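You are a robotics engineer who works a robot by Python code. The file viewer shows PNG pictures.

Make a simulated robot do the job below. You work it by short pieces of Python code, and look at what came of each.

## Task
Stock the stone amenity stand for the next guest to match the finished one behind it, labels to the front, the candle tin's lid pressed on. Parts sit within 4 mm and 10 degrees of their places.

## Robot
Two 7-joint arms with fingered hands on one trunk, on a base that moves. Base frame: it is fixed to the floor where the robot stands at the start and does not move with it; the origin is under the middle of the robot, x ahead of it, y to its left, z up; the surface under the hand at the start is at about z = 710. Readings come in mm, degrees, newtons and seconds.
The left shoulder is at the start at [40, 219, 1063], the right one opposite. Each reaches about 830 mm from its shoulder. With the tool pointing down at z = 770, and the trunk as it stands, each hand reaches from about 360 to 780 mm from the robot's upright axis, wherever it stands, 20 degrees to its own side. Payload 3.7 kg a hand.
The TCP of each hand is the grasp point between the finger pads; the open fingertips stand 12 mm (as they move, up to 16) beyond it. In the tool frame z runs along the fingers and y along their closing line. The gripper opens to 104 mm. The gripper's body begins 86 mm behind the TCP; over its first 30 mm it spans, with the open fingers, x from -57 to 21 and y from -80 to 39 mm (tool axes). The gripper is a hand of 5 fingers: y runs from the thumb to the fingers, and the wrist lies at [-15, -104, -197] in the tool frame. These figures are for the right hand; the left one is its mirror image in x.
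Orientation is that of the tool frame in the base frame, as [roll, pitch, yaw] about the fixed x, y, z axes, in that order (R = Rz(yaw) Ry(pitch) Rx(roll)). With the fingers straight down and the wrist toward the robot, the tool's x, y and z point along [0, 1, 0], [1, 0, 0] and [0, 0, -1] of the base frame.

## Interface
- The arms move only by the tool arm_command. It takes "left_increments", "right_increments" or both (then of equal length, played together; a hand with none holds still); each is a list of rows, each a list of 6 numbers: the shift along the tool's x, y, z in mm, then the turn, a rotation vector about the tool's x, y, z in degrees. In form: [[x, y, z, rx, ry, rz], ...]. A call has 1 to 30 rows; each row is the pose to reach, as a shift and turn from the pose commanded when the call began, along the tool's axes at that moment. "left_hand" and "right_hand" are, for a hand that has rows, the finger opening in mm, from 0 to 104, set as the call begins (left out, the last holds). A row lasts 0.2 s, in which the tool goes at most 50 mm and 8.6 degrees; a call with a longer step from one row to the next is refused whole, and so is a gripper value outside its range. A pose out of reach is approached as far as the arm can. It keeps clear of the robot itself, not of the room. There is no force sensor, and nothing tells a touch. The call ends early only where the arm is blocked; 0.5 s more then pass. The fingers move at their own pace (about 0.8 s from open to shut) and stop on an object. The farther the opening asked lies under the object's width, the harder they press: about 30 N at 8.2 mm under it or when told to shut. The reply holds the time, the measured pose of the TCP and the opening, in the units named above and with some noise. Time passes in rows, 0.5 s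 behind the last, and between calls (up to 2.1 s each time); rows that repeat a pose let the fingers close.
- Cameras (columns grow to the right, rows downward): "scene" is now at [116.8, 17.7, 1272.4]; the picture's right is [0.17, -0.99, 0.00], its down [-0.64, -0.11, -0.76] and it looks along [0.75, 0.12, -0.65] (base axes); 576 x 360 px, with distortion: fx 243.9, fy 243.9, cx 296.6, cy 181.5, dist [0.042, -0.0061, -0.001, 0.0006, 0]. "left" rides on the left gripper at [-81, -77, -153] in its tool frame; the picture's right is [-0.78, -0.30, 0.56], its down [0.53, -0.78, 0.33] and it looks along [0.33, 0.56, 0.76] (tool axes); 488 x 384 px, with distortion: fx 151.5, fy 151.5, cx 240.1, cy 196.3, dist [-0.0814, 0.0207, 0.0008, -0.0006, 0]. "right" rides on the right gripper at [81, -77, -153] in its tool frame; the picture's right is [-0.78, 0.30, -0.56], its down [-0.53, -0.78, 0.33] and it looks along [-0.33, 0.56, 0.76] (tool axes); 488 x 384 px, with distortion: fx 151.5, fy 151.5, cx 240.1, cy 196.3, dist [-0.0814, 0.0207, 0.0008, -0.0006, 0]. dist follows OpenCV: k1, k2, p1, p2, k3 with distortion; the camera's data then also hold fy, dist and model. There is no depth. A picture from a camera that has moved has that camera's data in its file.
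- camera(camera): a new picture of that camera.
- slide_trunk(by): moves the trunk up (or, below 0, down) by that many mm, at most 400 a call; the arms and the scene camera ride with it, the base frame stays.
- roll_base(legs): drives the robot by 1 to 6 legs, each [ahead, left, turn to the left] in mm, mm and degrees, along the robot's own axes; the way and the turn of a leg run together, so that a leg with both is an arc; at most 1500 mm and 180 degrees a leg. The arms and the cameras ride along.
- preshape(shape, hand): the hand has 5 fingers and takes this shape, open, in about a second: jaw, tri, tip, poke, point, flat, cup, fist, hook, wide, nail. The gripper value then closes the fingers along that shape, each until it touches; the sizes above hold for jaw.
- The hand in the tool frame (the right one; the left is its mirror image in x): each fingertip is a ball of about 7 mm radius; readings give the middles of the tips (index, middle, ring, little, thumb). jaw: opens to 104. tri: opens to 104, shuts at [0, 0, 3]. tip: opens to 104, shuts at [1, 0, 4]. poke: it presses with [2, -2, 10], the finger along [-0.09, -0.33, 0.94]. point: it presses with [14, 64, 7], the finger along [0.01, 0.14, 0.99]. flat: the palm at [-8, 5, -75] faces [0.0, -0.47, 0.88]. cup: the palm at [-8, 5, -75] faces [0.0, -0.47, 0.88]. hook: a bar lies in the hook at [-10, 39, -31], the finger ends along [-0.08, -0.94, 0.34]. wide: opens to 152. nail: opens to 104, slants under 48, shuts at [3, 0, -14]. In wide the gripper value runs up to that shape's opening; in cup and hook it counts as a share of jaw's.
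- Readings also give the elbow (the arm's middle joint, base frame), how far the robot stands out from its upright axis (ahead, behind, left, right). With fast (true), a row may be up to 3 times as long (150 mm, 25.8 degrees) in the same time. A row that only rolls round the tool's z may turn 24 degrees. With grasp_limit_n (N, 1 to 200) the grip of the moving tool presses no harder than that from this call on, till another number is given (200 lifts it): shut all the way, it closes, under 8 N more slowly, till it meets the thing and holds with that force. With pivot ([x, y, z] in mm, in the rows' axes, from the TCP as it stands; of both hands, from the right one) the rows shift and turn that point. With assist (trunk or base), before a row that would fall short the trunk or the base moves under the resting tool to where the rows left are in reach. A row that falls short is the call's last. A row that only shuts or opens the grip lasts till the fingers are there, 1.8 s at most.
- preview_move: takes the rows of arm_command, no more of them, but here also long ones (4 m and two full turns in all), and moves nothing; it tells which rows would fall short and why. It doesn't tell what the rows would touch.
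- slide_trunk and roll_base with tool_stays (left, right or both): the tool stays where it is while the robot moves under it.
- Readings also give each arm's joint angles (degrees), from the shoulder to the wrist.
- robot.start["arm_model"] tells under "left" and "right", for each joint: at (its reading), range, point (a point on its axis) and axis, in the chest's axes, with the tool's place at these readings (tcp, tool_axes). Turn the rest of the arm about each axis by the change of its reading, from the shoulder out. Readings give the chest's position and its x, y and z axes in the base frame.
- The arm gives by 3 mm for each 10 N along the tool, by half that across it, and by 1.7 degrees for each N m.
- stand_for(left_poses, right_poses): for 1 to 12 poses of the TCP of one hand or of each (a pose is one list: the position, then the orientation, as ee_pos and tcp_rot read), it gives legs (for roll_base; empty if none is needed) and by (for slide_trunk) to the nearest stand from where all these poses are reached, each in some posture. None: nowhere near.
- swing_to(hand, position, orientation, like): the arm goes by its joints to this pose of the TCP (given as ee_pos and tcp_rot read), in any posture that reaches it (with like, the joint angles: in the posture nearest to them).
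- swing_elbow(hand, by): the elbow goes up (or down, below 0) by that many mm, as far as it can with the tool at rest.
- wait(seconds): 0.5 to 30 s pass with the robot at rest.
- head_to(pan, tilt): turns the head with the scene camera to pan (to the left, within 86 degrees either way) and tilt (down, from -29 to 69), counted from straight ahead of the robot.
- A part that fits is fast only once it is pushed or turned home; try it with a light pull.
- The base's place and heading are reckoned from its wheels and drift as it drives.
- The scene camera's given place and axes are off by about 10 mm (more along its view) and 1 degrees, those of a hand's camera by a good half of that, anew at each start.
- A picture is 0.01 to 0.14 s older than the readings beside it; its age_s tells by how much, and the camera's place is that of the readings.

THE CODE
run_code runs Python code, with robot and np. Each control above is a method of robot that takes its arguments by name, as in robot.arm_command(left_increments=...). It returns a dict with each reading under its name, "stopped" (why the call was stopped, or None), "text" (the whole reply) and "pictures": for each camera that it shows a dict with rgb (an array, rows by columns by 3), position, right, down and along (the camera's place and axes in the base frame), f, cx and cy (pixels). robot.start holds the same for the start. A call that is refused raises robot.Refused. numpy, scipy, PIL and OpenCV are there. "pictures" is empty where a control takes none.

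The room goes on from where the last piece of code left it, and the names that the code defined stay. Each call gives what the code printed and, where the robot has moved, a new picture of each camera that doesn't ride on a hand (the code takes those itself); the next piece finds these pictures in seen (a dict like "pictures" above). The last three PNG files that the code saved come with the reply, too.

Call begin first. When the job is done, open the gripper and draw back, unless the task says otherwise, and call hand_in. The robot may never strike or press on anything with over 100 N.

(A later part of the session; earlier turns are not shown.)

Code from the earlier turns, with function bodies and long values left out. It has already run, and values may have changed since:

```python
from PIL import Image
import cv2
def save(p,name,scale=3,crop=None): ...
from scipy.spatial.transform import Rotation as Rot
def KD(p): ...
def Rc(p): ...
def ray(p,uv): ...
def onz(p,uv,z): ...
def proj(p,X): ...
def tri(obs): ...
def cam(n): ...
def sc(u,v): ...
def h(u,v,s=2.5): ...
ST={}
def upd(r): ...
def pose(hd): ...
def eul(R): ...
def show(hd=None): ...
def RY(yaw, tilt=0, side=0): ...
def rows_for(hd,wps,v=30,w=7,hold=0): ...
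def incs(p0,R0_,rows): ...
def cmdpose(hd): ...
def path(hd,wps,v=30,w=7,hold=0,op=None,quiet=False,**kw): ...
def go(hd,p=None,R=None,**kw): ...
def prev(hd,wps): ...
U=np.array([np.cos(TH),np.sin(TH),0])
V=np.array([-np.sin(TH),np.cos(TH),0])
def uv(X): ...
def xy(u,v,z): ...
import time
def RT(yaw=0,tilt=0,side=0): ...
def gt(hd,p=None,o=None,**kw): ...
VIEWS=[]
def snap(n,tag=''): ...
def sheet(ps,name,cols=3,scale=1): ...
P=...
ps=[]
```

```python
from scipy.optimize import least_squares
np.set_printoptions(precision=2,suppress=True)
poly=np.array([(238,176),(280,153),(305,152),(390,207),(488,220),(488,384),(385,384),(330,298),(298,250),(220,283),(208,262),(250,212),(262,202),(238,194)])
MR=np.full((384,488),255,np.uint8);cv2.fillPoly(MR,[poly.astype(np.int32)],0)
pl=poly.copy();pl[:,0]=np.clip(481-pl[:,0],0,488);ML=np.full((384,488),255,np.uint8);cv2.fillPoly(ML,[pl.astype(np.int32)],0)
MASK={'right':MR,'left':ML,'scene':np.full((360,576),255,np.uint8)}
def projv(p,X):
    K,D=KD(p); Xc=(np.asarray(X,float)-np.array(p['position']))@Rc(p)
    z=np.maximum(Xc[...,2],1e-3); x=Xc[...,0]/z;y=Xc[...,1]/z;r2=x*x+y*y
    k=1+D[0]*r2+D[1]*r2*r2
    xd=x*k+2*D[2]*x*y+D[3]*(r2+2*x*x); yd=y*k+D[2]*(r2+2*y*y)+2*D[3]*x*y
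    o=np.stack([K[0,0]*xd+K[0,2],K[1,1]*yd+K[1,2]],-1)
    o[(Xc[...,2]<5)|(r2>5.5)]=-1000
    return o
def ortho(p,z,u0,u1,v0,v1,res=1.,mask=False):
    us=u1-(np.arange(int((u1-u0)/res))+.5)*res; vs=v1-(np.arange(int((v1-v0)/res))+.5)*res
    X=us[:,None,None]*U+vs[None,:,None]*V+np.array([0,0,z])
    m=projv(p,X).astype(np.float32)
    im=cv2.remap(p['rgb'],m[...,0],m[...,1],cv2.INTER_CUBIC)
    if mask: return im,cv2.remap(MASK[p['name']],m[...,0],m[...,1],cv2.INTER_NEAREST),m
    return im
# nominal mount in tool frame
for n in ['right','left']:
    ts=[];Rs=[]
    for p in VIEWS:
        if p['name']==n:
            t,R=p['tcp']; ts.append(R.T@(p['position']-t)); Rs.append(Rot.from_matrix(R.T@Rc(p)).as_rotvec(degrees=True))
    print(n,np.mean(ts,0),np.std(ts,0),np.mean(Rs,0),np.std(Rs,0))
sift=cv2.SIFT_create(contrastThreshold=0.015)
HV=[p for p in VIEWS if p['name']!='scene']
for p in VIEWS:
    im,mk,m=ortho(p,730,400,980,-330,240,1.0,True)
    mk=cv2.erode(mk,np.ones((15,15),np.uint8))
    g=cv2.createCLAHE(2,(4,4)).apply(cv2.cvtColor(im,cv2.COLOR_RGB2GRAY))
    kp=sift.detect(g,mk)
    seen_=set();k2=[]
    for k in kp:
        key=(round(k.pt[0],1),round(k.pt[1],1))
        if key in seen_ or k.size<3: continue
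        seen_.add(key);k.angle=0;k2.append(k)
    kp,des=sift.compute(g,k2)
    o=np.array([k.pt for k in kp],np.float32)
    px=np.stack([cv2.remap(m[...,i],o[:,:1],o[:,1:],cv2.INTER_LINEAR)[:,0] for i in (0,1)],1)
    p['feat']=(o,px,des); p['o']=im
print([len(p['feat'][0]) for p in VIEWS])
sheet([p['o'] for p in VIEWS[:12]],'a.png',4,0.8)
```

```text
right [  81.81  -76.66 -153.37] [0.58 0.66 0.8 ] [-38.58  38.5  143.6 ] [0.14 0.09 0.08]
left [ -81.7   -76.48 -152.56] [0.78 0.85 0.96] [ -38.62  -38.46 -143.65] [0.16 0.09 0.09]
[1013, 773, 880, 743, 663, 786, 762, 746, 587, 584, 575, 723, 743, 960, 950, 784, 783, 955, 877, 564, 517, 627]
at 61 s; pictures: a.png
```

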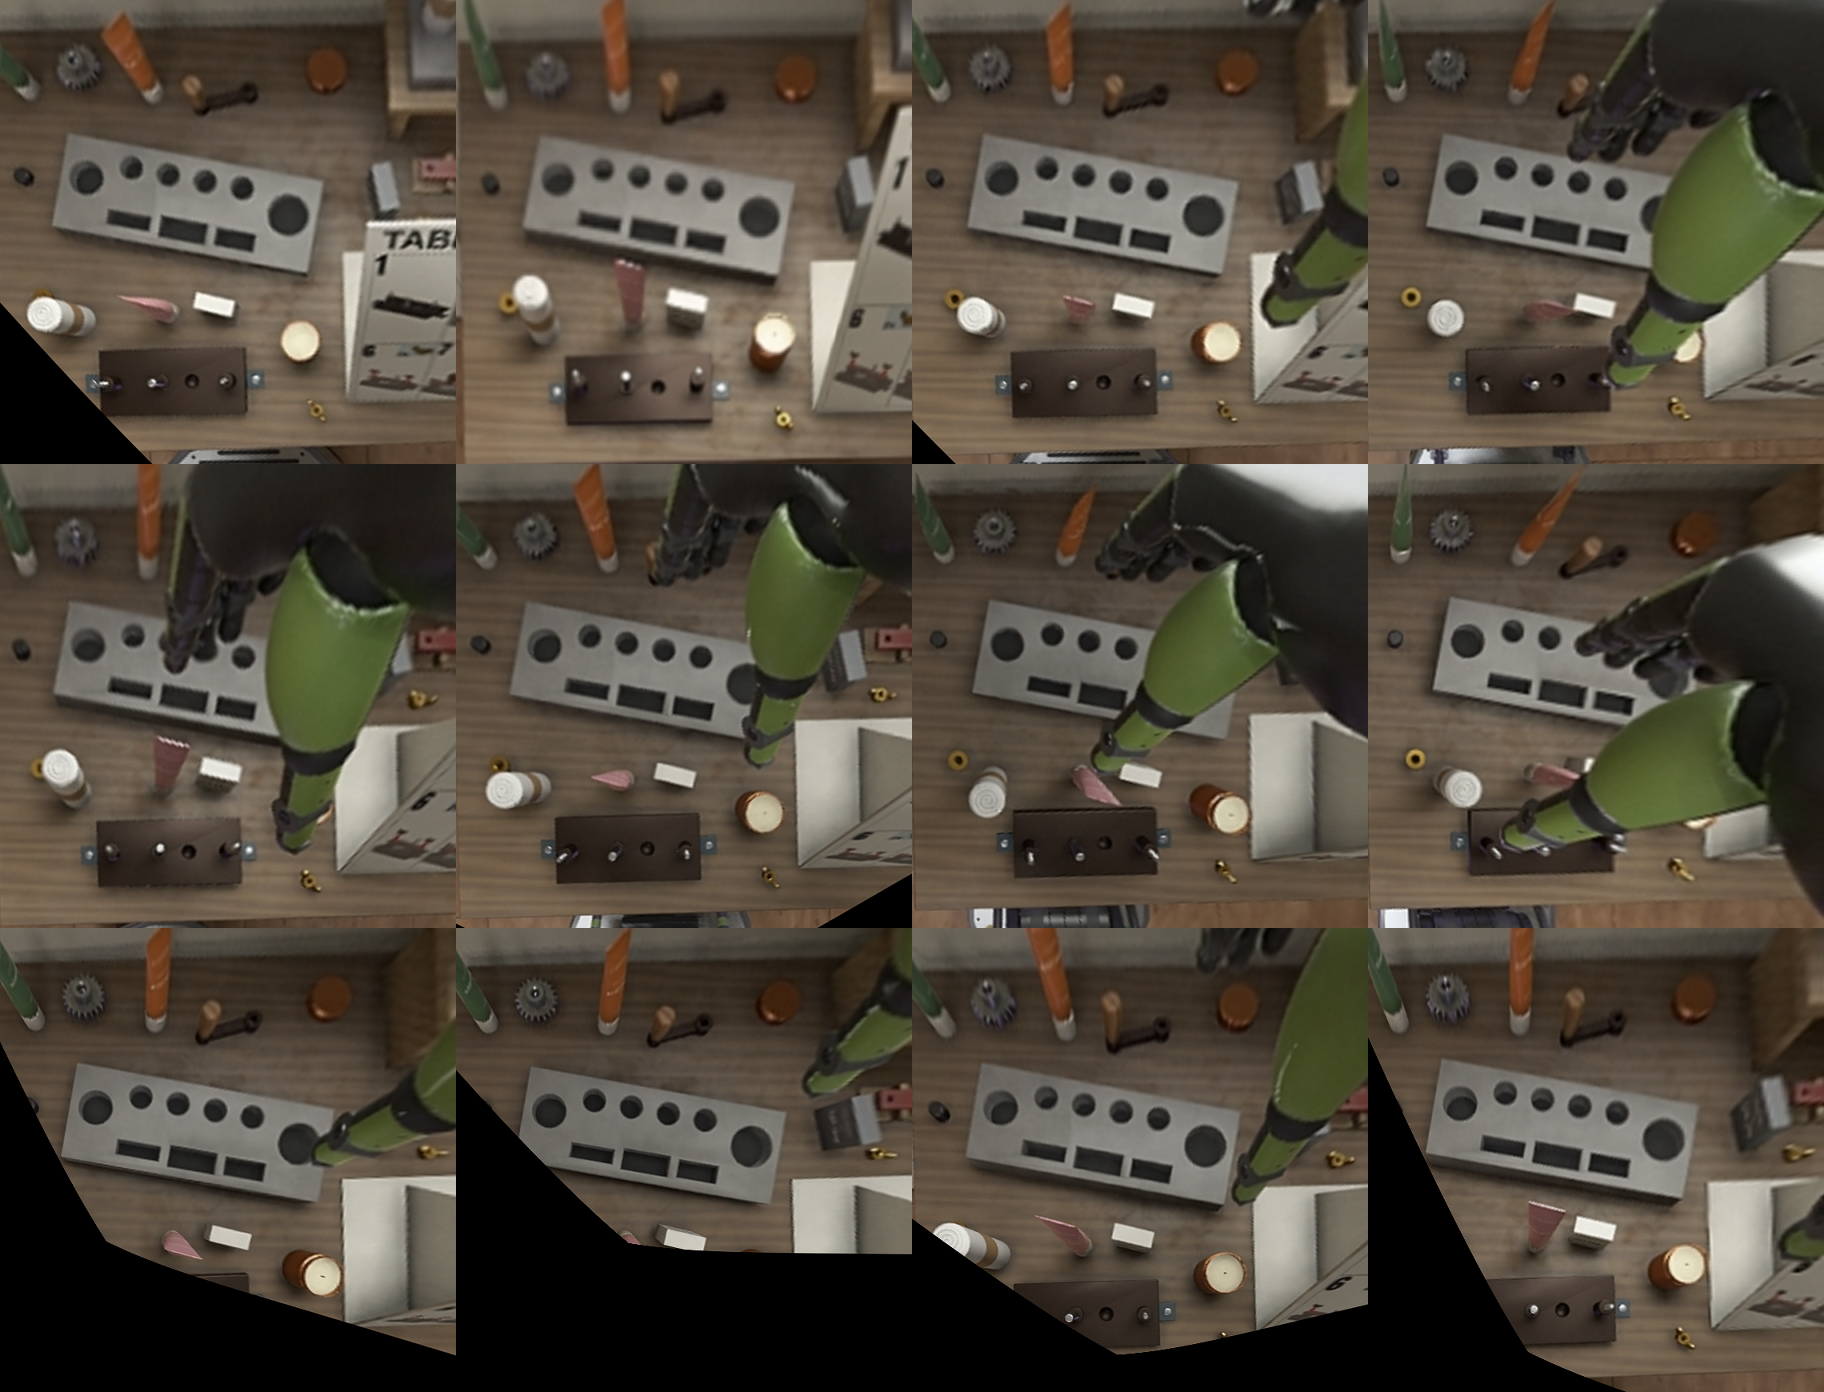

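```python
import itertools
from scipy.sparse import lil_matrix
par={}
def find(a):
    while par.setdefault(a,a)!=a: a=par[a]
    return a
edges=[]
for a,b in itertools.combinations(VIEWS,2):
    oa,pa,da=a['feat'];ob,pb,db=b['feat']
    D=np.linalg.norm(da[:,None]-db[None],axis=2); G=np.linalg.norm(oa[:,None]-ob[None],axis=2)
    D2=np.where(G<22,D,1e9)
    j=D2.argmin(1); i2=D2.argmin(0)
    for i in range(len(oa)):
        if i2[j[i]]==i and D2[i,j[i]]<170:
            s2=np.partition(D[i],1)[1]
            if D2[i,j[i]]<0.85*s2: edges.append((D2[i,j[i]],(a['id'],i),(b['id'],j[i])))
edges.sort(); mem={}
for d,a,b in edges:
    ra,rb=find(a),find(b)
    if ra==rb: continue
    ma,mb=mem.get(ra,{a[0]:a[1]}),mem.get(rb,{b[0]:b[1]})
    if set(ma)&set(mb): continue
    par[rb]=ra; mem[ra]={**ma,**mb}; mem.pop(rb,None)
tracks=[m for m in mem.values() if len(m)>=5]
print(len(edges),len(tracks),sum(len(t) for t in tracks))
def corr(p,c,d=None):
    q=dict(p); R=Rc(p); pos=np.array(p['position'])+R@c[:3]; R=R@Rot.from_rotvec(c[3:6],degrees=True).as_matrix()
    if d is not None: pos=pos+d[:3]; R=Rot.from_rotvec(d[3:],degrees=True).as_matrix()@R
    q['position']=pos;q['right'],q['down'],q['along']=R.T; return q
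obs=[(k,vi,VIEWS[vi]['feat'][1][fi]) for k,t in enumerate(tracks) for vi,fi in t.items()]
ok_=np.array([o[0] for o in obs]);ov=np.array([o[1] for o in obs]);op_=np.array([o[2] for o in obs],float)
X0=np.array([tri([(VIEWS[vi],VIEWS[vi]['feat'][1][fi]) for vi,fi in t.items()])[0] for t in tracks])
CI={'right':0,'left':1,'scene':2}; nv=len(VIEWS)
def resid(x,full=False):
    C=x[:18].reshape(3,6);Dv=x[18:18+6*nv].reshape(nv,6);X=x[18+6*nv:].reshape(-1,3)
    r=np.zeros((len(obs),2))
    for p in VIEWS:
        s=ov==p['id']; r[s]=projv(corr(p,C[CI[p['name']]],Dv[p['id']]),X[ok_[s]])-op_[s]
    if full: return r
    r=r/0.35; n=np.linalg.norm(r,axis=1,keepdims=True)+1e-9; r=r*np.sqrt(2*np.log1p(n*n/2))/n
    return np.r_[r.ravel(),(C/np.array([[6,6,6,.6,.6,.6]]*2+[[10,10,10,1,1,1]])).ravel(),(Dv/np.array([.7,.7,.7,.12,.12,.12])).ravel()]
x0=np.r_[np.zeros(18+6*nv),X0.ravel()]
J=lil_matrix((2*len(obs)+18+6*nv,len(x0)),dtype=int)
for i,(k,vi,_) in enumerate(obs):
    c=CI[VIEWS[vi]['name']]
    for rr in (2*i,2*i+1):
        J[rr,6*c:6*c+6]=1;J[rr,18+6*vi:24+6*vi]=1;J[rr,18+6*nv+3*k:18+6*nv+3*k+3]=1
for i in range(18+6*nv): J[2*len(obs)+i,i]=1
t0=time.time()
sol=least_squares(resid,x0,jac_sparsity=J,x_scale='jac',max_nfev=80)
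print(time.time()-t0,sol.cost,sol.nfev)
print(sol.x[:18].reshape(3,6)); print(sol.x[18:18+6*nv].reshape(nv,6))
r=resid(sol.x,True);print(np.percentile(np.linalg.norm(r,axis=1),[25,50,75,90]))
```

```text
11117 450 3599
15.6415536403656 2922.6270402889268 66
[[ 1.81  6.31  0.57 -0.95  0.21 -0.14]
 [-3.08  7.95  4.31 -0.11  0.23  0.23]
 [ 1.44 10.27  4.41  0.22 -0.28  0.13]]
[[-0.4  -0.58  0.96 -0.05  0.04  0.04]
 [-0.03 -0.06  0.14  0.   -0.    0.01]
 [ 0.43  0.   -0.74 -0.01 -0.05 -0.01]
 [-0.33 -0.07  0.33 -0.04  0.12  0.03]
 [ 0.37 -0.23 -0.02  0.04 -0.07 -0.07]
 [-0.07 -0.03  0.33  0.05  0.05 -0.  ]
 [ 0.2   0.1  -0.19  0.07 -0.05 -0.  ]
 [-0.    0.09 -0.01 -0.06  0.01  0.08]
 [ 0.26  0.1  -0.17  0.08  0.05 -0.02]
 [-0.18  0.22 -0.51 -0.    0.01 -0.07]
 [-0.06  0.64  0.21  0.09 -0.07  0.04]
 [ 0.02 -0.43 -0.09 -0.1   0.05 -0.08]
 [ 0.01  0.05 -0.18  0.   -0.   -0.01]
 [ 0.35 -0.36 -0.38 -0.05 -0.02 -0.05]
 [ 0.02  0.26  0.44  0.04 -0.02 -0.03]
 [-0.32 -0.39 -0.11 -0.1  -0.01 -0.03]
 [ 0.16  0.31 -0.55  0.05  0.02 -0.06]
 [-1.02  0.1  -0.37  0.03  0.08  0.03]
 [ 0.63  0.42  0.75  0.03 -0.01  0.04]
 [ 0.31  0.17 -0.6  -0.07 -0.04 -0.04]
 [-0.51  0.07  0.65 -0.03 -0.01  0.06]
 [ 0.14 -0.39  0.12  0.1   0.    0.03]]
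[0.14 0.27 0.62 1.65]
at 61 s; pictures: none, as the robot has not moved
```

```python
from scipy.optimize._numdiff import approx_derivative,group_columns
import scipy.sparse as sp, scipy.sparse.linalg as spl
Jc=J.tocsr();grp=group_columns(Jc)
def GN(f,x,Jc,grp,it=15):
    lam=1e-4;r=f(x)
    for i in range(it):
        Jx=approx_derivative(f,x,method='2-point',abs_step=1e-4,sparsity=(Jc,grp)).tocsc()
        H=(Jx.T@Jx);g=Jx.T@r
        for k in range(8):
            dx=-spl.spsolve((H+lam*sp.diags(H.diagonal())).tocsc(),g); r2=f(x+dx)
            if r2@r2<r@r: x=x+dx;r=r2;lam/=10;break
            lam*=10
    return x,r,H
xs,rr,H=GN(resid,sol.x,Jc,grp,25)
print(rr@rr/2); print(xs[:18].reshape(3,6)); cov=np.linalg.inv(H.toarray()); print(np.sqrt(np.diag(cov))[:18].reshape(3,6))
CAL={n:xs[6*i:6*i+6].copy() for n,i in CI.items()}
def sphere_outline(p,c,r):
    o=np.array(p['position']);d=c-o;d/=np.linalg.norm(d);a=np.cross(d,[0,0,1.]);a/=np.linalg.norm(a);b=np.cross(d,a)
    t=np.linspace(0,2*np.pi,40)[:,None];return c+r*(a*np.cos(t)+b*np.sin(t))
def draw(p,curves,crop=None,s=6,cols=None,th=1,gain=1):
    if crop is None:
        allp=np.vstack([projv(p,np.atleast_2d(c)) for c in curves]);allp=allp[allp[:,0]>-900]
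        lo=allp.min(0)-12;hi=allp.max(0)+12;crop=(int(lo[0]),int(lo[1]),int(hi[0]),int(hi[1]))
    im=np.array(Image.fromarray(p['rgb']).crop(crop).resize((int((crop[2]-crop[0])*s),int((crop[3]-crop[1])*s)),Image.BICUBIC))
    if gain!=1: im=(255*(im/255.)**(1/gain)).astype(np.uint8)
    for i,c in enumerate(curves):
        q=(projv(p,np.atleast_2d(c))-np.array(crop[:2])+.5)*s-.5
        col=cols[i] if cols else (255,0,0)
        if np.abs(q).max()>1e4: continue
        if len(q)==1: cv2.circle(im,tuple(int(round(a)) for a in q[0]),3,col,-1)
        else: cv2.polylines(im,[np.round(q*16).astype(np.int32)],False,col,th,cv2.LINE_AA,4)
    return im
ims=[]
for p in (VIEWS[3],VIEWS[14]):
    t,R=p['tcp'];tips=[t+R@np.array(f) for f in p['st'][p['name']+'_fingertips']]
    for q in (p,corr(p,CAL[p['name']])):
        ims.append(draw(q,[sphere_outline(q,c,7) for c in tips],(195,160,295,290),6,gain=1.6))
sheet(ims,'a.png',4)
```

```text
2922.627040177295
[[ 1.81  6.31  0.57 -0.95  0.21 -0.14]
 [-3.08  7.95  4.31 -0.11  0.23  0.23]
 [ 1.44 10.27  4.41  0.22 -0.28  0.13]]
[[0.74 0.79 0.81 0.09 0.08 0.09]
 [0.81 0.71 0.82 0.09 0.09 0.1 ]
 [1.78 1.89 1.35 0.15 0.14 0.13]]
at 61 s; pictures: none, as the robot has not moved
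```

View /workdir/runs/start0/a.png

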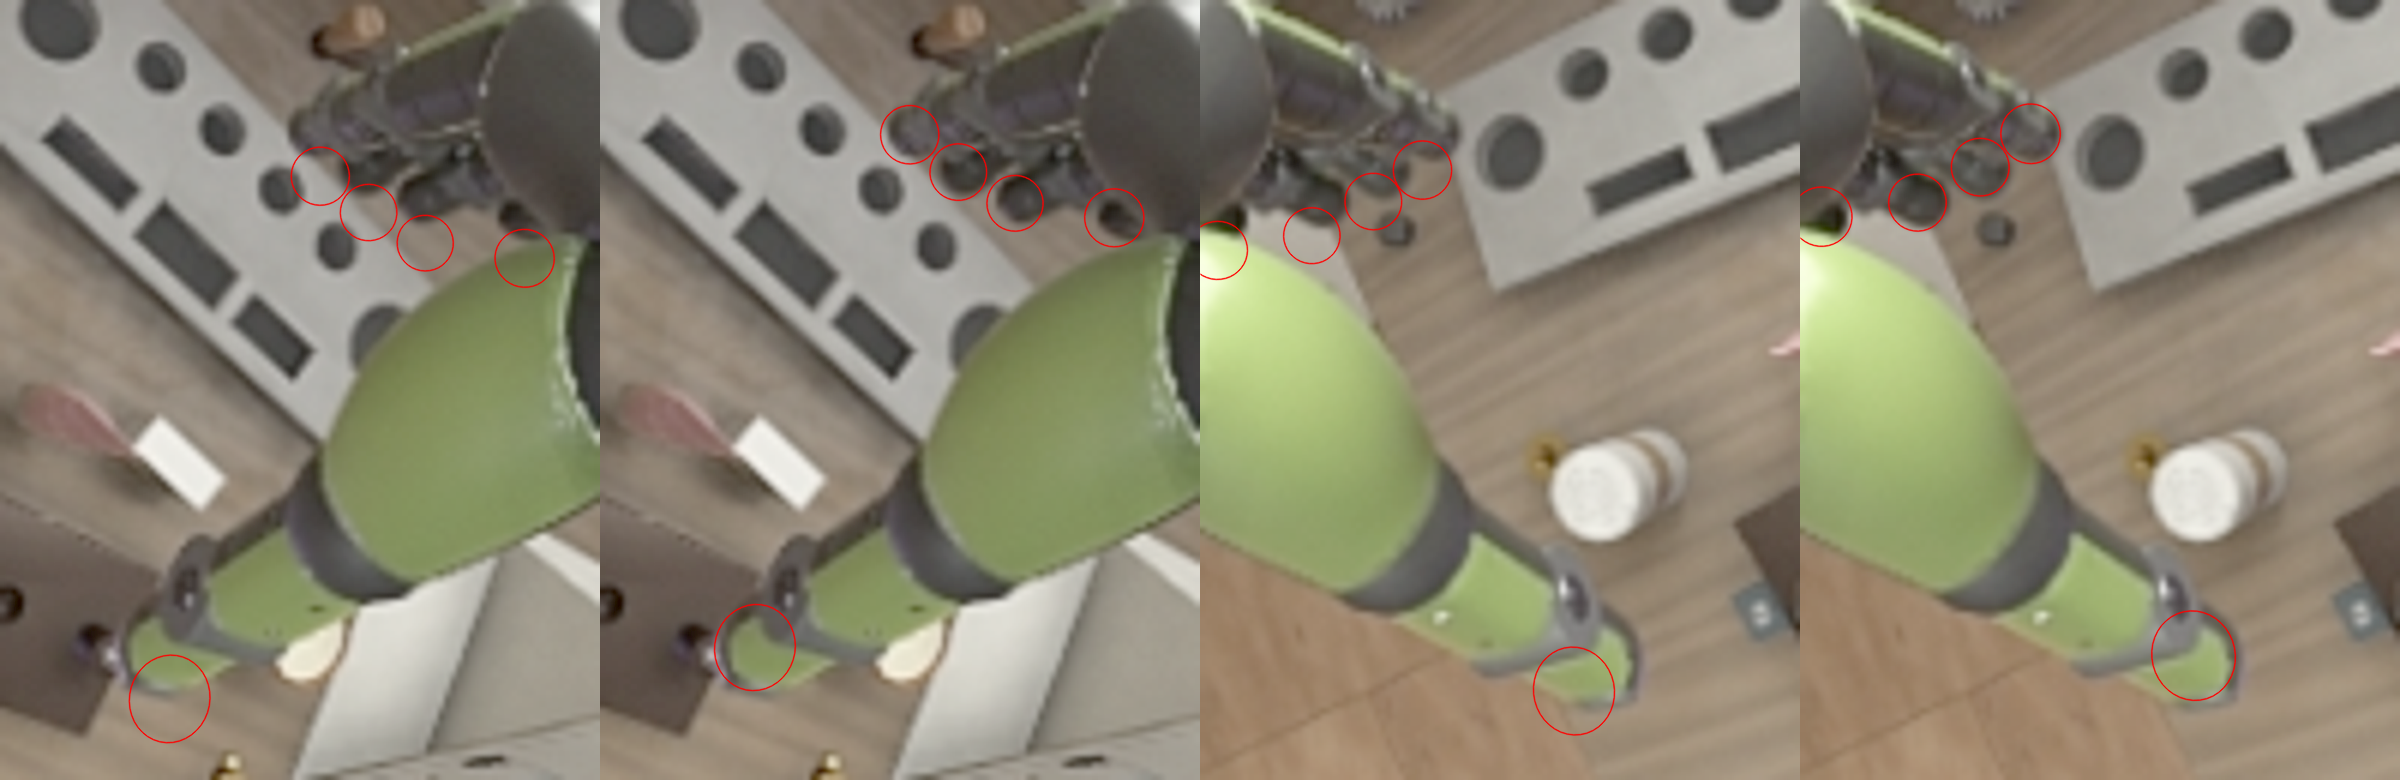

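```python
MT={}
for n in ['right','left']:
    ts=[];Rs=[]
    for p in VIEWS:
        if p['name']==n:
            q=corr(p,CAL[n]);t,R=p['tcp']; ts.append(R.T@(q['position']-t)); Rs.append(Rot.from_matrix(R.T@Rc(q)).as_rotvec(degrees=True))
    MT[n]=(np.mean(ts,0),np.mean(Rs,0));print(n,MT[n])
Dv=xs[18:18+6*nv].reshape(nv,6)
CV=[corr(p,CAL[p['name']],Dv[p['id']]) for p in VIEWS]
Xs=np.array([uv(x) for x in xs[18+6*nv:].reshape(-1,3)])
r=np.linalg.norm(resid(xs,True),axis=1); good=np.array([np.median(r[ok_==k])<0.3 for k in range(len(tracks))])
hh,ee=np.histogram(Xs[good,2],np.arange(705,775,2));print(list(zip(ee,hh)))
def medortho(vs,z,box,res=0.5):
    A=[]
    for p in vs:
        im,mk,m=ortho(p,z,*box,res,True); im=im.astype(float); im[mk==0]=np.nan; A.append(im)
    return np.nan_to_num(np.nanmedian(A,0)).astype(np.uint8)
def grid(im,box,res,step=20):
    im=im.copy();u0,u1,v0,v1=box
    for u in range(int(np.ceil(u0/step))*step,int(u1),step):
        y=int(round((u1-u)/res-.5));cv2.line(im,(0,y),(12,y),(255,255,0),1);cv2.putText(im,str(u),(14,y+4),0,.4,(255,255,0),1)
    for v in range(int(np.ceil(v0/step))*step,int(v1),step):
        x=int(round((v1-v)/res-.5));cv2.line(im,(x,0),(x,12),(255,255,0),1);cv2.putText(im,str(v),(x-12,24),0,.4,(255,255,0),1)
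    return im
HC=[p for p in CV if p['name']!='scene']
sel=Xs[good&(Xs[:,0]>640)&(Xs[:,0]<800)&(Xs[:,1]<160)&(Xs[:,1]>-170)];print(np.sort(sel[:,2]))
```

```text
right (array([  76.84,  -80.71, -151.84]), array([-39.22,  37.36, 143.9 ]))
left (array([ -73.63,  -79.35, -148.35]), array([ -38.4 ,  -38.13, -143.52]))
[(np.int64(705), np.int64(5)), (np.int64(707), np.int64(14)), (np.int64(709), np.int64(71)), (np.int64(711), np.int64(53)), (np.int64(713), np.int64(13)), (np.int64(715), np.int64(5)), (np.int64(717), np.int64(6)), (np.int64(719), np.int64(3)), (np.int64(721), np.int64(2)), (np.int64(723), np.int64(1)), (np.int64(725), np.int64(1)), (np.int64(727), np.int64(1)), (np.int64(729), np.int64(1)), (np.int64(731), np.int64(1)), (np.int64(733), np.int64(21)), (np.int64(735), np.int64(13)), (np.int64(737), np.int64(3)), (np.int64(739), np.int64(0)), (np.int64(741), np.int64(0)), (np.int64(743), np.int64(0)), (np.int64(745), np.int64(0)), (np.int64(747), np.int64(1)), (np.int64(749), np.int64(0)), (np.int64(751), np.int64(0)), (np.int64(753), np.int64(0)), (np.int64(755), np.int64(0)), (np.int64(757), np.int64(1)), (np.int64(759), np.int64(2)), (np.int64(761), np.int64(2)), (np.int64(763), np.int64(0)), (np.int64(765), np.int64(0)), (np.int64(767), np.int64(0)), (np.int64(769), np.int64(0)), (np.int64(771), np.int64(1))]
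[706.23 707.81 707.82 709.04 709.43 709.64 709.86 709.88 710.35 710.55
 710.69 710.91 711.24 711.25 711.38 711.49 711.66 712.6  712.89 713.41
 714.23 717.   719.55 720.69 728.29 733.79 733.86 733.92 734.05 734.12
 734.16 734.46 734.49 734.51 734.54 734.58 734.62 734.63 734.64 734.67
 734.75 734.85 734.94 734.96 734.97 734.98 735.05 735.13 735.27 735.28
 735.3  735.46 735.48 735.56 735.6  735.83 735.83 735.96 736.6  737.2
 737.82 738.26]
at 61 s; pictures: none, as the robot has not moved
```

```python
ZT=710.4;ZS=734.8
box=(620,820,-180,170);res=0.25
O=medortho(HC,ZS,box,res);Image.fromarray(grid(O,box,res)).save('a.png')
g=cv2.GaussianBlur(cv2.cvtColor(O,cv2.COLOR_RGB2GRAY),(0,0),1)
box2=(400,980,-330,240)
O2=medortho(HC,ZT+2,box2,.5);Image.fromarray(grid(O2,box2,.5,40)).save('b.png')
robot.wait(seconds=0.5);
```

```text
at 61 s; pictures: scene, a.png, b.png
```

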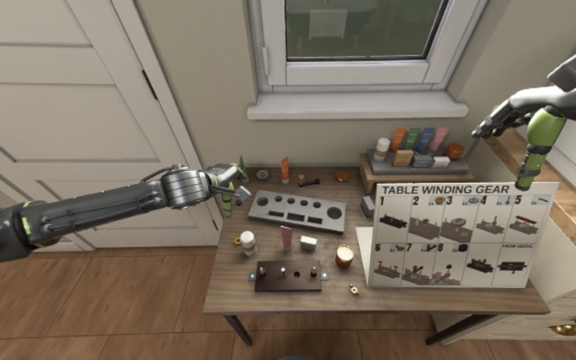

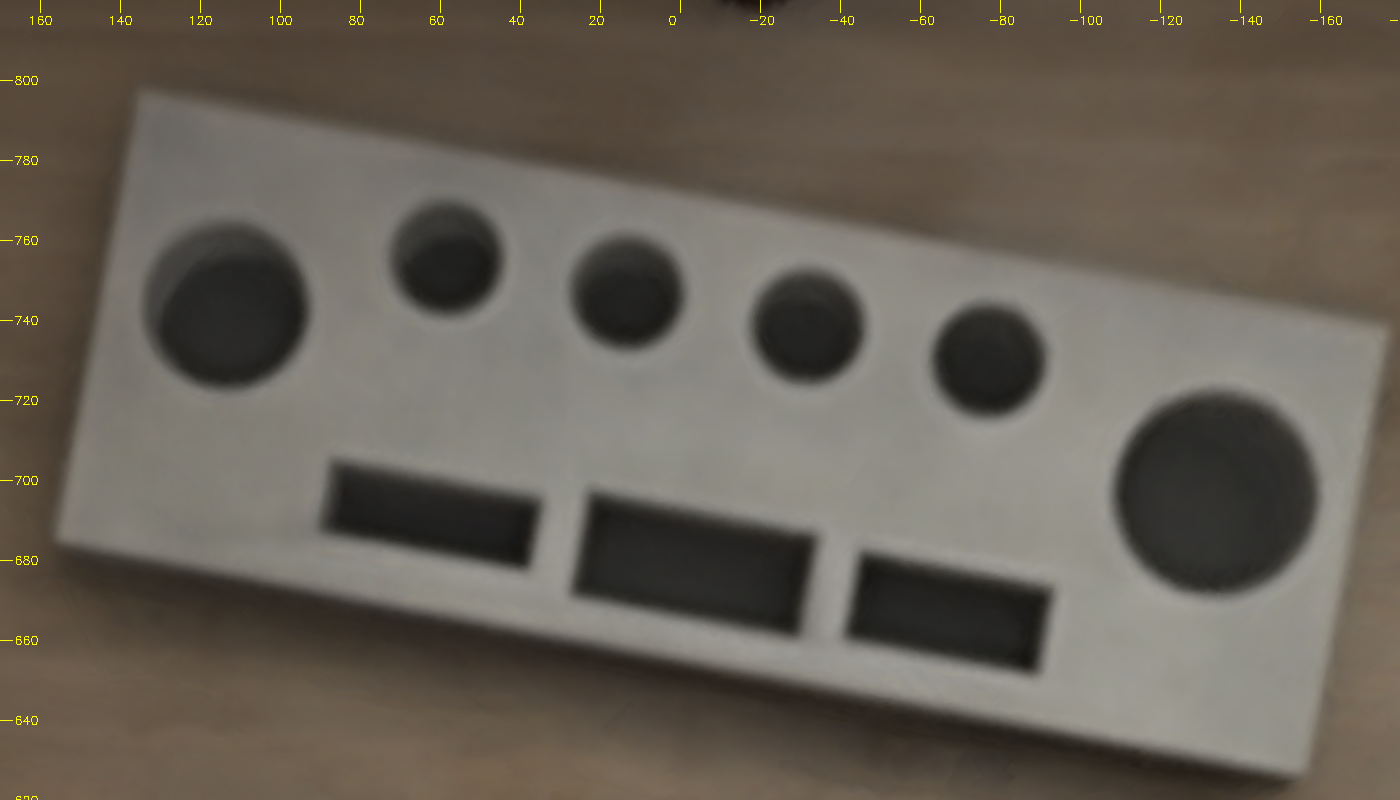

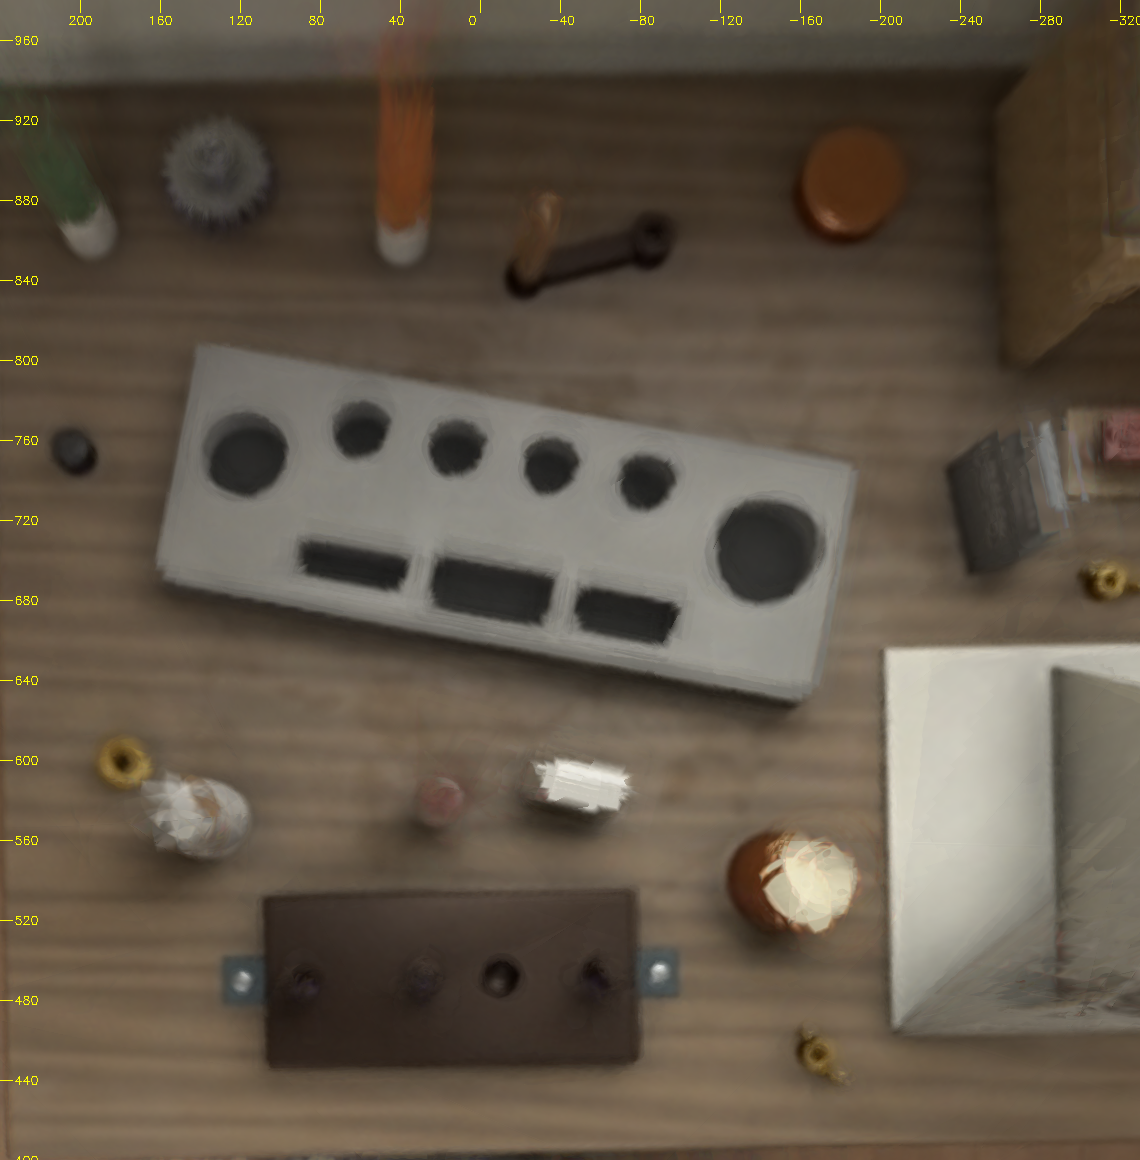

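```python
from scipy.ndimage import map_coordinates,gaussian_filter
def W(P): P=np.asarray(P,float); return P[...,:1]*U+P[...,1:2]*V+P[...,2:3]*np.array([0,0,1.])
def Wi(P): P=np.asarray(P,float); return np.stack([P@U,P@V,P[...,2]],-1)
def rz(a): return Rot.from_euler('z',a,degrees=True).as_matrix()
def circ(c,r,n=33,a0=0,a1=360):
    t=np.radians(np.linspace(a0,a1,n)); return np.array(c,float)+r*np.stack([np.cos(t),np.sin(t),0*t],1)
def seg(a,b,n=8,trim=0):
    t=np.linspace(trim,1-trim,n)[:,None]; return np.array(a,float)*(1-t)+np.array(b,float)*t
def rect(c,yaw,L,Wd,n=8,trim=0.):
    k=np.array([[-Wd/2,L/2,0],[-Wd/2,-L/2,0],[Wd/2,-L/2,0],[Wd/2,L/2,0]])@rz(yaw).T+np.array(c,float)
    return [seg(k[i],k[(i+1)%4],n,trim) for i in range(4)]
def edgefit(model,th,views,ws=(3,2,1.2,1.2),prior=None,ming=6,verbose=True,usemask=True):
    # model(th,view)-> list of curves in world coords
    th=np.array(th,float);th0=th.copy()
    for w in ws:
        data=[]
        for p in views:
            cs=model(th,p)
            if not len(cs): continue
            if 'f32' not in p: p['f32']=p['rgb'].astype(np.float32)
            Q=[projv(p,c) for c in cs]; T=np.vstack([np.gradient(q,axis=0) for q in Q]); Q=np.vstack(Q)
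            N=np.stack([-T[:,1],T[:,0]],1);N/=np.linalg.norm(N,axis=1,keepdims=True)+1e-9
            H_,W_=p['rgb'].shape[:2]
            ok=(Q[:,0]>4)&(Q[:,0]<W_-5)&(Q[:,1]>4)&(Q[:,1]<H_-5)
            Qi=np.clip(np.round(Q),0,[W_-1,H_-1]).astype(int)
            mk=p.get('mask',MASK[p['name']])
            if usemask: ok&=mk[Qi[:,1],Qi[:,0]]>0
            s=np.arange(-w-.75,w+.76,.25); S=(Q[:,None]+s[None,:,None]*N[:,None]).astype(np.float32)
            I=cv2.remap(p['f32'],S[...,0],S[...,1],cv2.INTER_CUBIC)
            G=np.linalg.norm(I[:,4:]-I[:,:-4],axis=2); sg=s[2:-2]
            j=(G*np.exp(-.5*(sg/(1.5*w))**2)).argmax(1); ok&=(j>0)&(j<len(sg)-1); j=np.clip(j,1,len(sg)-2); ii=np.arange(len(j))
            a,b,c=G[ii,j-1],G[ii,j],G[ii,j+1]; off=sg[j]+.25*np.clip(.5*(a-c)/(a-2*b+c-1e-9),-1,1)
            ok&=b>ming
            data.append((p,ok,Q+off[:,None]*N,N,np.clip(b/40,0.2,1)))
        def f(t):
            o=[(((projv(p,np.vstack(model(t,p)))-E)*N).sum(1)*wt)[ok] for p,ok,E,N,wt in data]
            if prior is not None: o.append((t-th0)/np.array(prior)*0.3)
            return np.concatenate(o)
        so=least_squares(f,th,loss='cauchy',f_scale=0.3,diff_step=None,x_scale=1.0,max_nfev=30); th=so.x
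    if verbose: print(np.round(th,2),'n',len(so.fun),'med',round(float(np.median(np.abs(so.fun))),3))
    return th
# stand model in its own frame: a = depth (away from the front), b = left
c0=np.array([(755.6+730.1)/2,(58.4-77.4)/2]);Y0=-10.64
def loc(u,v): return (rz(-Y0)@np.array([u-c0[0],v-c0[1],0]))[:2]
for n,(u,v) in dict(towel=(743.6,113.6),t1=(755.6,58.4),t2=(747.1,13.1),t3=(738.6,-32.1),t4=(730.1,-77.4),candle=(696.9,-133.9),s1=(691.2,62.3),s2=(678.9,-3.8),s3=(666.8,-67.5),BL=(797.5,135.3),FL=(684.6,156.4),BR=(738.6,-176.6),FR=(626,-156.6)).items(): print(n,loc(u,v))
def m_rect(t,p): return [W(c) for c in rect(t[:3],t[3],t[4],t[5],8,.12)]
def m_circ(t,p): return [W(circ(t[:3],t[3]/2))]
SG={}
for n,t in dict(s1=(691.2,62.3,ZS,Y0,53.5,18.5),s2=(678.9,-3.8,ZS,Y0,58.6,26.5),s3=(666.8,-67.5,ZS,Y0,49.6,22.4)).items(): SG[n]=edgefit(m_rect,t,HC,(1.2,1,1))
for n,t in dict(towel=(743.6,113.6,ZS,42),t1=(755.6,58.4,ZS,28.5),t2=(747.1,13.1,ZS,28.5),t3=(738.6,-32.1,ZS,28.5),t4=(730.1,-77.4,ZS,28.5),candle=(696.9,-133.9,ZS,51.5)).items(): SG[n]=edgefit(m_circ,t,HC,(1.2,1,1))
def scan(box,zs,vs,res=.5): return [cv2.putText(medortho(vs,z,box,res),str(z),(2,12),0,.45,(255,255,0)) for z in zs]
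ims=scan((540,620,-90,-10),range(730,766,5),HC)+scan((680,760,-290,-210),range(735,771,5),HC)+scan((495,575,-190,-110),range(740,776,5),HC)+scan((530,610,95,175),range(785,821,5),HC)+scan((840,920,-220,-140),range(712,734,3),HC)
sheet(ims,'a.png',8,1.4)
robot.wait(seconds=0.5);
```

```text
towel [-21.99 121.12]
t1 [-0.01 69.09]
t2 [ 0. 23.]
t3 [ -0. -23.]
t4 [  0.01 -69.09]
candle [ -22.19 -130.75]
s1 [-64.02  61.03]
s2 [-63.9   -6.21]
s3 [-64.03 -71.04]
BL [ 26.97 152.4 ]
FL [-87.88 152.29]
BR [  26.68 -165.01]
FR [ -87.68 -166.15]
[690.73  62.17 736.23 -10.71  53.36  18.11] n 615 med 0.091
[678.45  -3.5  735.56 -10.77  57.94  26.22] n 604 med 0.081
[666.48 -67.11 735.29 -10.72  49.09  22.24] n 531 med 0.069
[742.63 113.21 736.77  41.23] n 560 med 0.088
[754.56  58.3  736.69  27.82] n 645 med 0.083
[746.07  13.26 736.53  27.82] n 627 med 0.084
[737.62 -31.79 736.33  28.  ] n 544 med 0.081
[729.31 -76.9  735.95  27.93] n 532 med 0.092
[ 696.16 -133.58  735.85   50.78] n 422 med 0.084
at 62 s; pictures: scene, a.png
```

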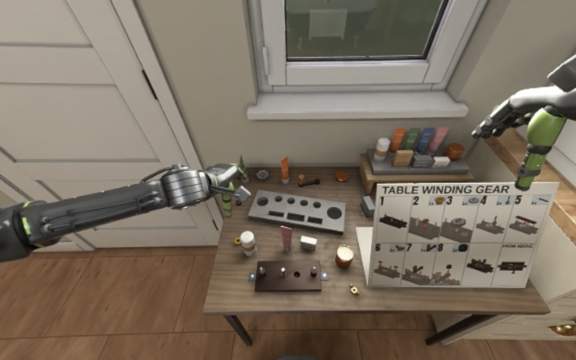

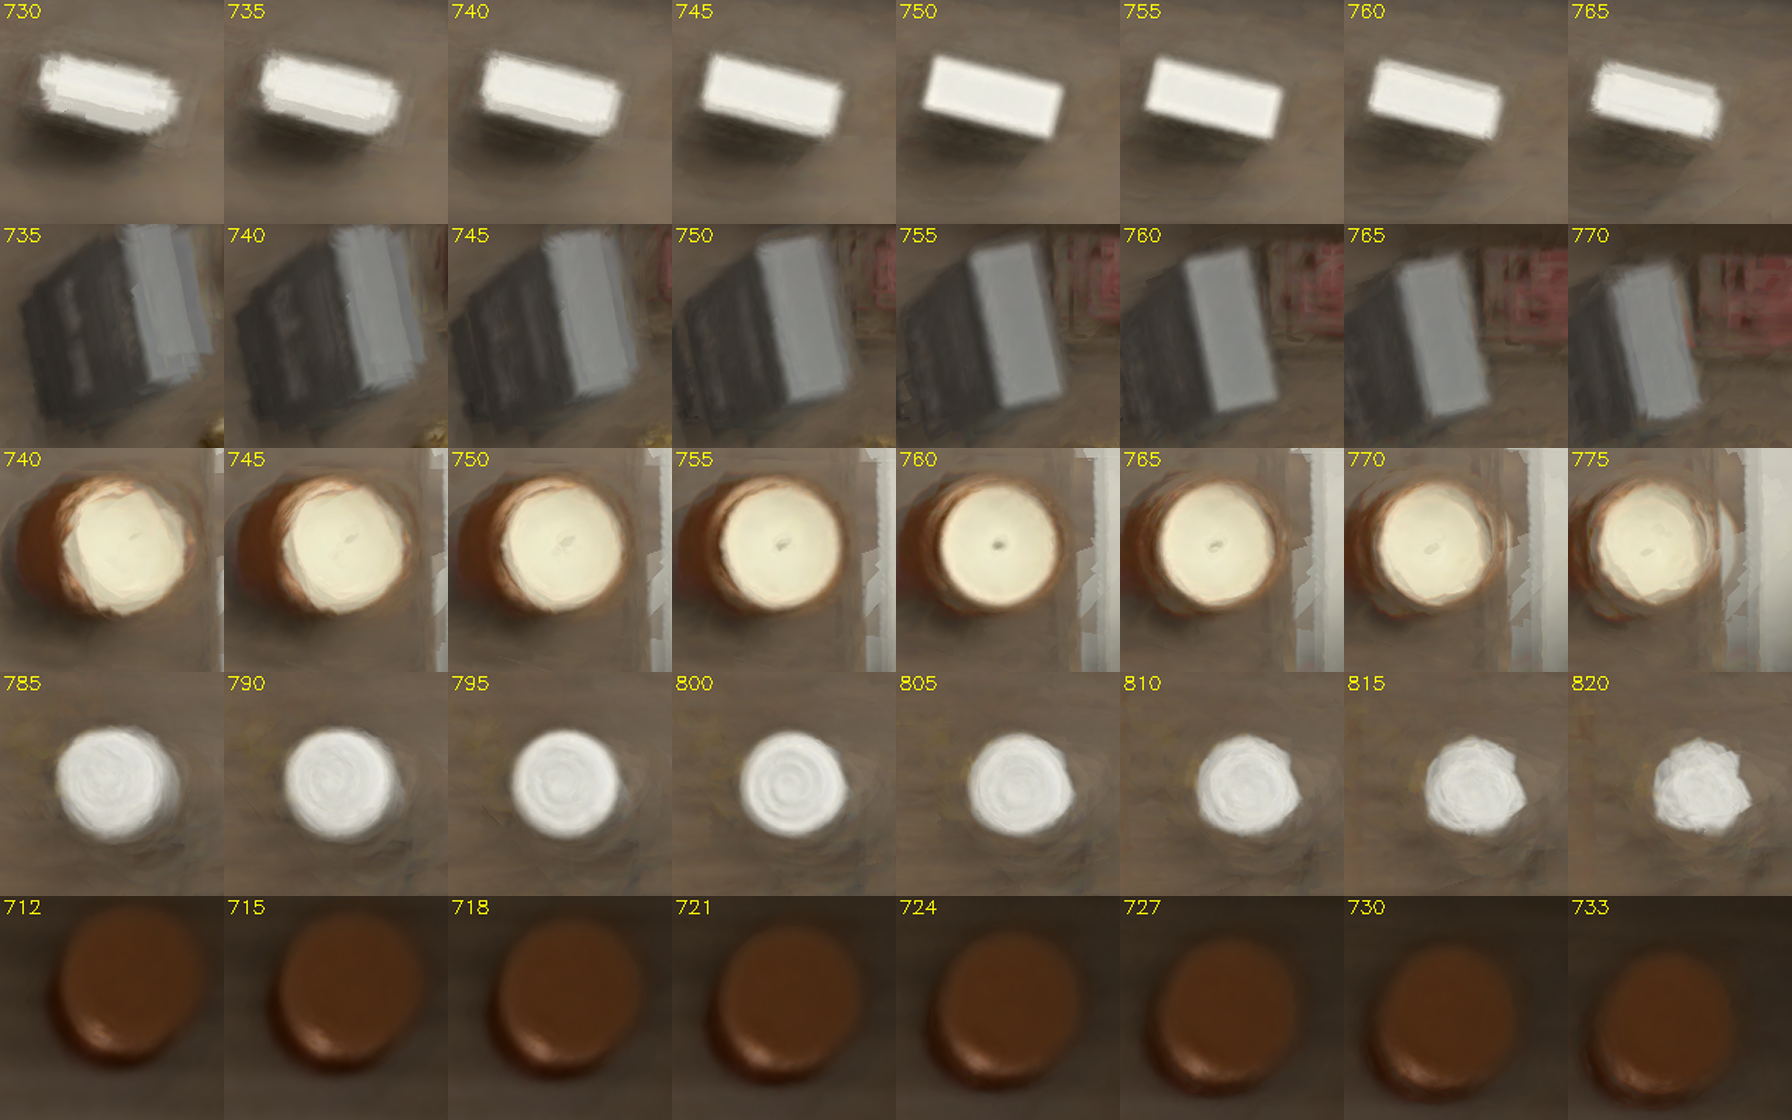

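```python
OB={}
OB['white']=edgefit(m_rect,(585,-45,752,-13,46,18),HC,(2,1.2,1))
OB['gray']=edgefit(m_rect,(722,-250,760,-80,54,22),HC,(2,1.2,1),ming=4)
OB['candle']=edgefit(m_circ,(540,-147,760,42),HC,(2,1.2,1))
OB['towel']=edgefit(m_circ,(570,132,800,38),HC,(2,1.2,1))
OB['lid']=edgefit(m_circ,(884,-182,722,47),HC,(2,1.2,1),ming=3)
def m_tube(t,p):
    # t: u,v,yaw,ztop,crimp width,cap dia
    u,v,yaw,zt,cw,cd=t[:6]; R=rz(yaw); c=np.array([u,v,0.])
    o=Wi(np.array(p['position'])); a=np.degrees(np.arctan2(o[1]-v,o[0]-u))
    return [W(seg(c+R@[0,cw/2,0]+[0,0,zt],c+R@[0,-cw/2,0]+[0,0,zt],8,.1)),W(circ([u,v,ZT],cd/2,10,a-70,a+70)),
      *[W(seg(c+rz(a+s)@[cd/2,0,0]+[0,0,ZT+2],c+rz(a+s)@[cd/2,0,0]+[0,0,ZT+14],4)) for s in (-87,87)]]
ims=[]
for p in [CV[i] for i in (2,5,8,9,10,11,18,19,20,21)]:
    for c in [(860,195),(860,38),(578,20)]:
        q=projv(p,W([[c[0],c[1],710],[c[0],c[1],840]])); m=q.mean(0)
        if m[0]<0 or m[0]>488 or m[1]<0 or m[1]>384: ims.append(np.zeros((350,350,3),np.uint8));continue
        crop=(int(m[0])-35,int(m[1])-35,int(m[0])+35,int(m[1])+35)
        im=draw(p,[],crop,5,gain=1.3);cv2.putText(im,f"{p['id']} {crop[:2]}",(2,14),0,.5,(255,255,0));ims.append(im)
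sheet(ims[:15],'a.png',3) ;sheet(ims[15:],'b.png',3)
robot.wait(seconds=0.5);
```

```text
[584.93 -44.26 751.96 -13.85  46.71  19.13] n 518 med 0.086
[ 722.51 -250.31  759.13  -77.97   55.44   22.79] n 338 med 0.118
[ 539.89 -147.3   758.63   42.17] n 429 med 0.224
[569.99 133.19 795.2   37.45] n 468 med 0.132
[ 884.04 -182.87  719.79   51.07] n 479 med 0.095
at 62 s; pictures: scene, a.png, b.png
```

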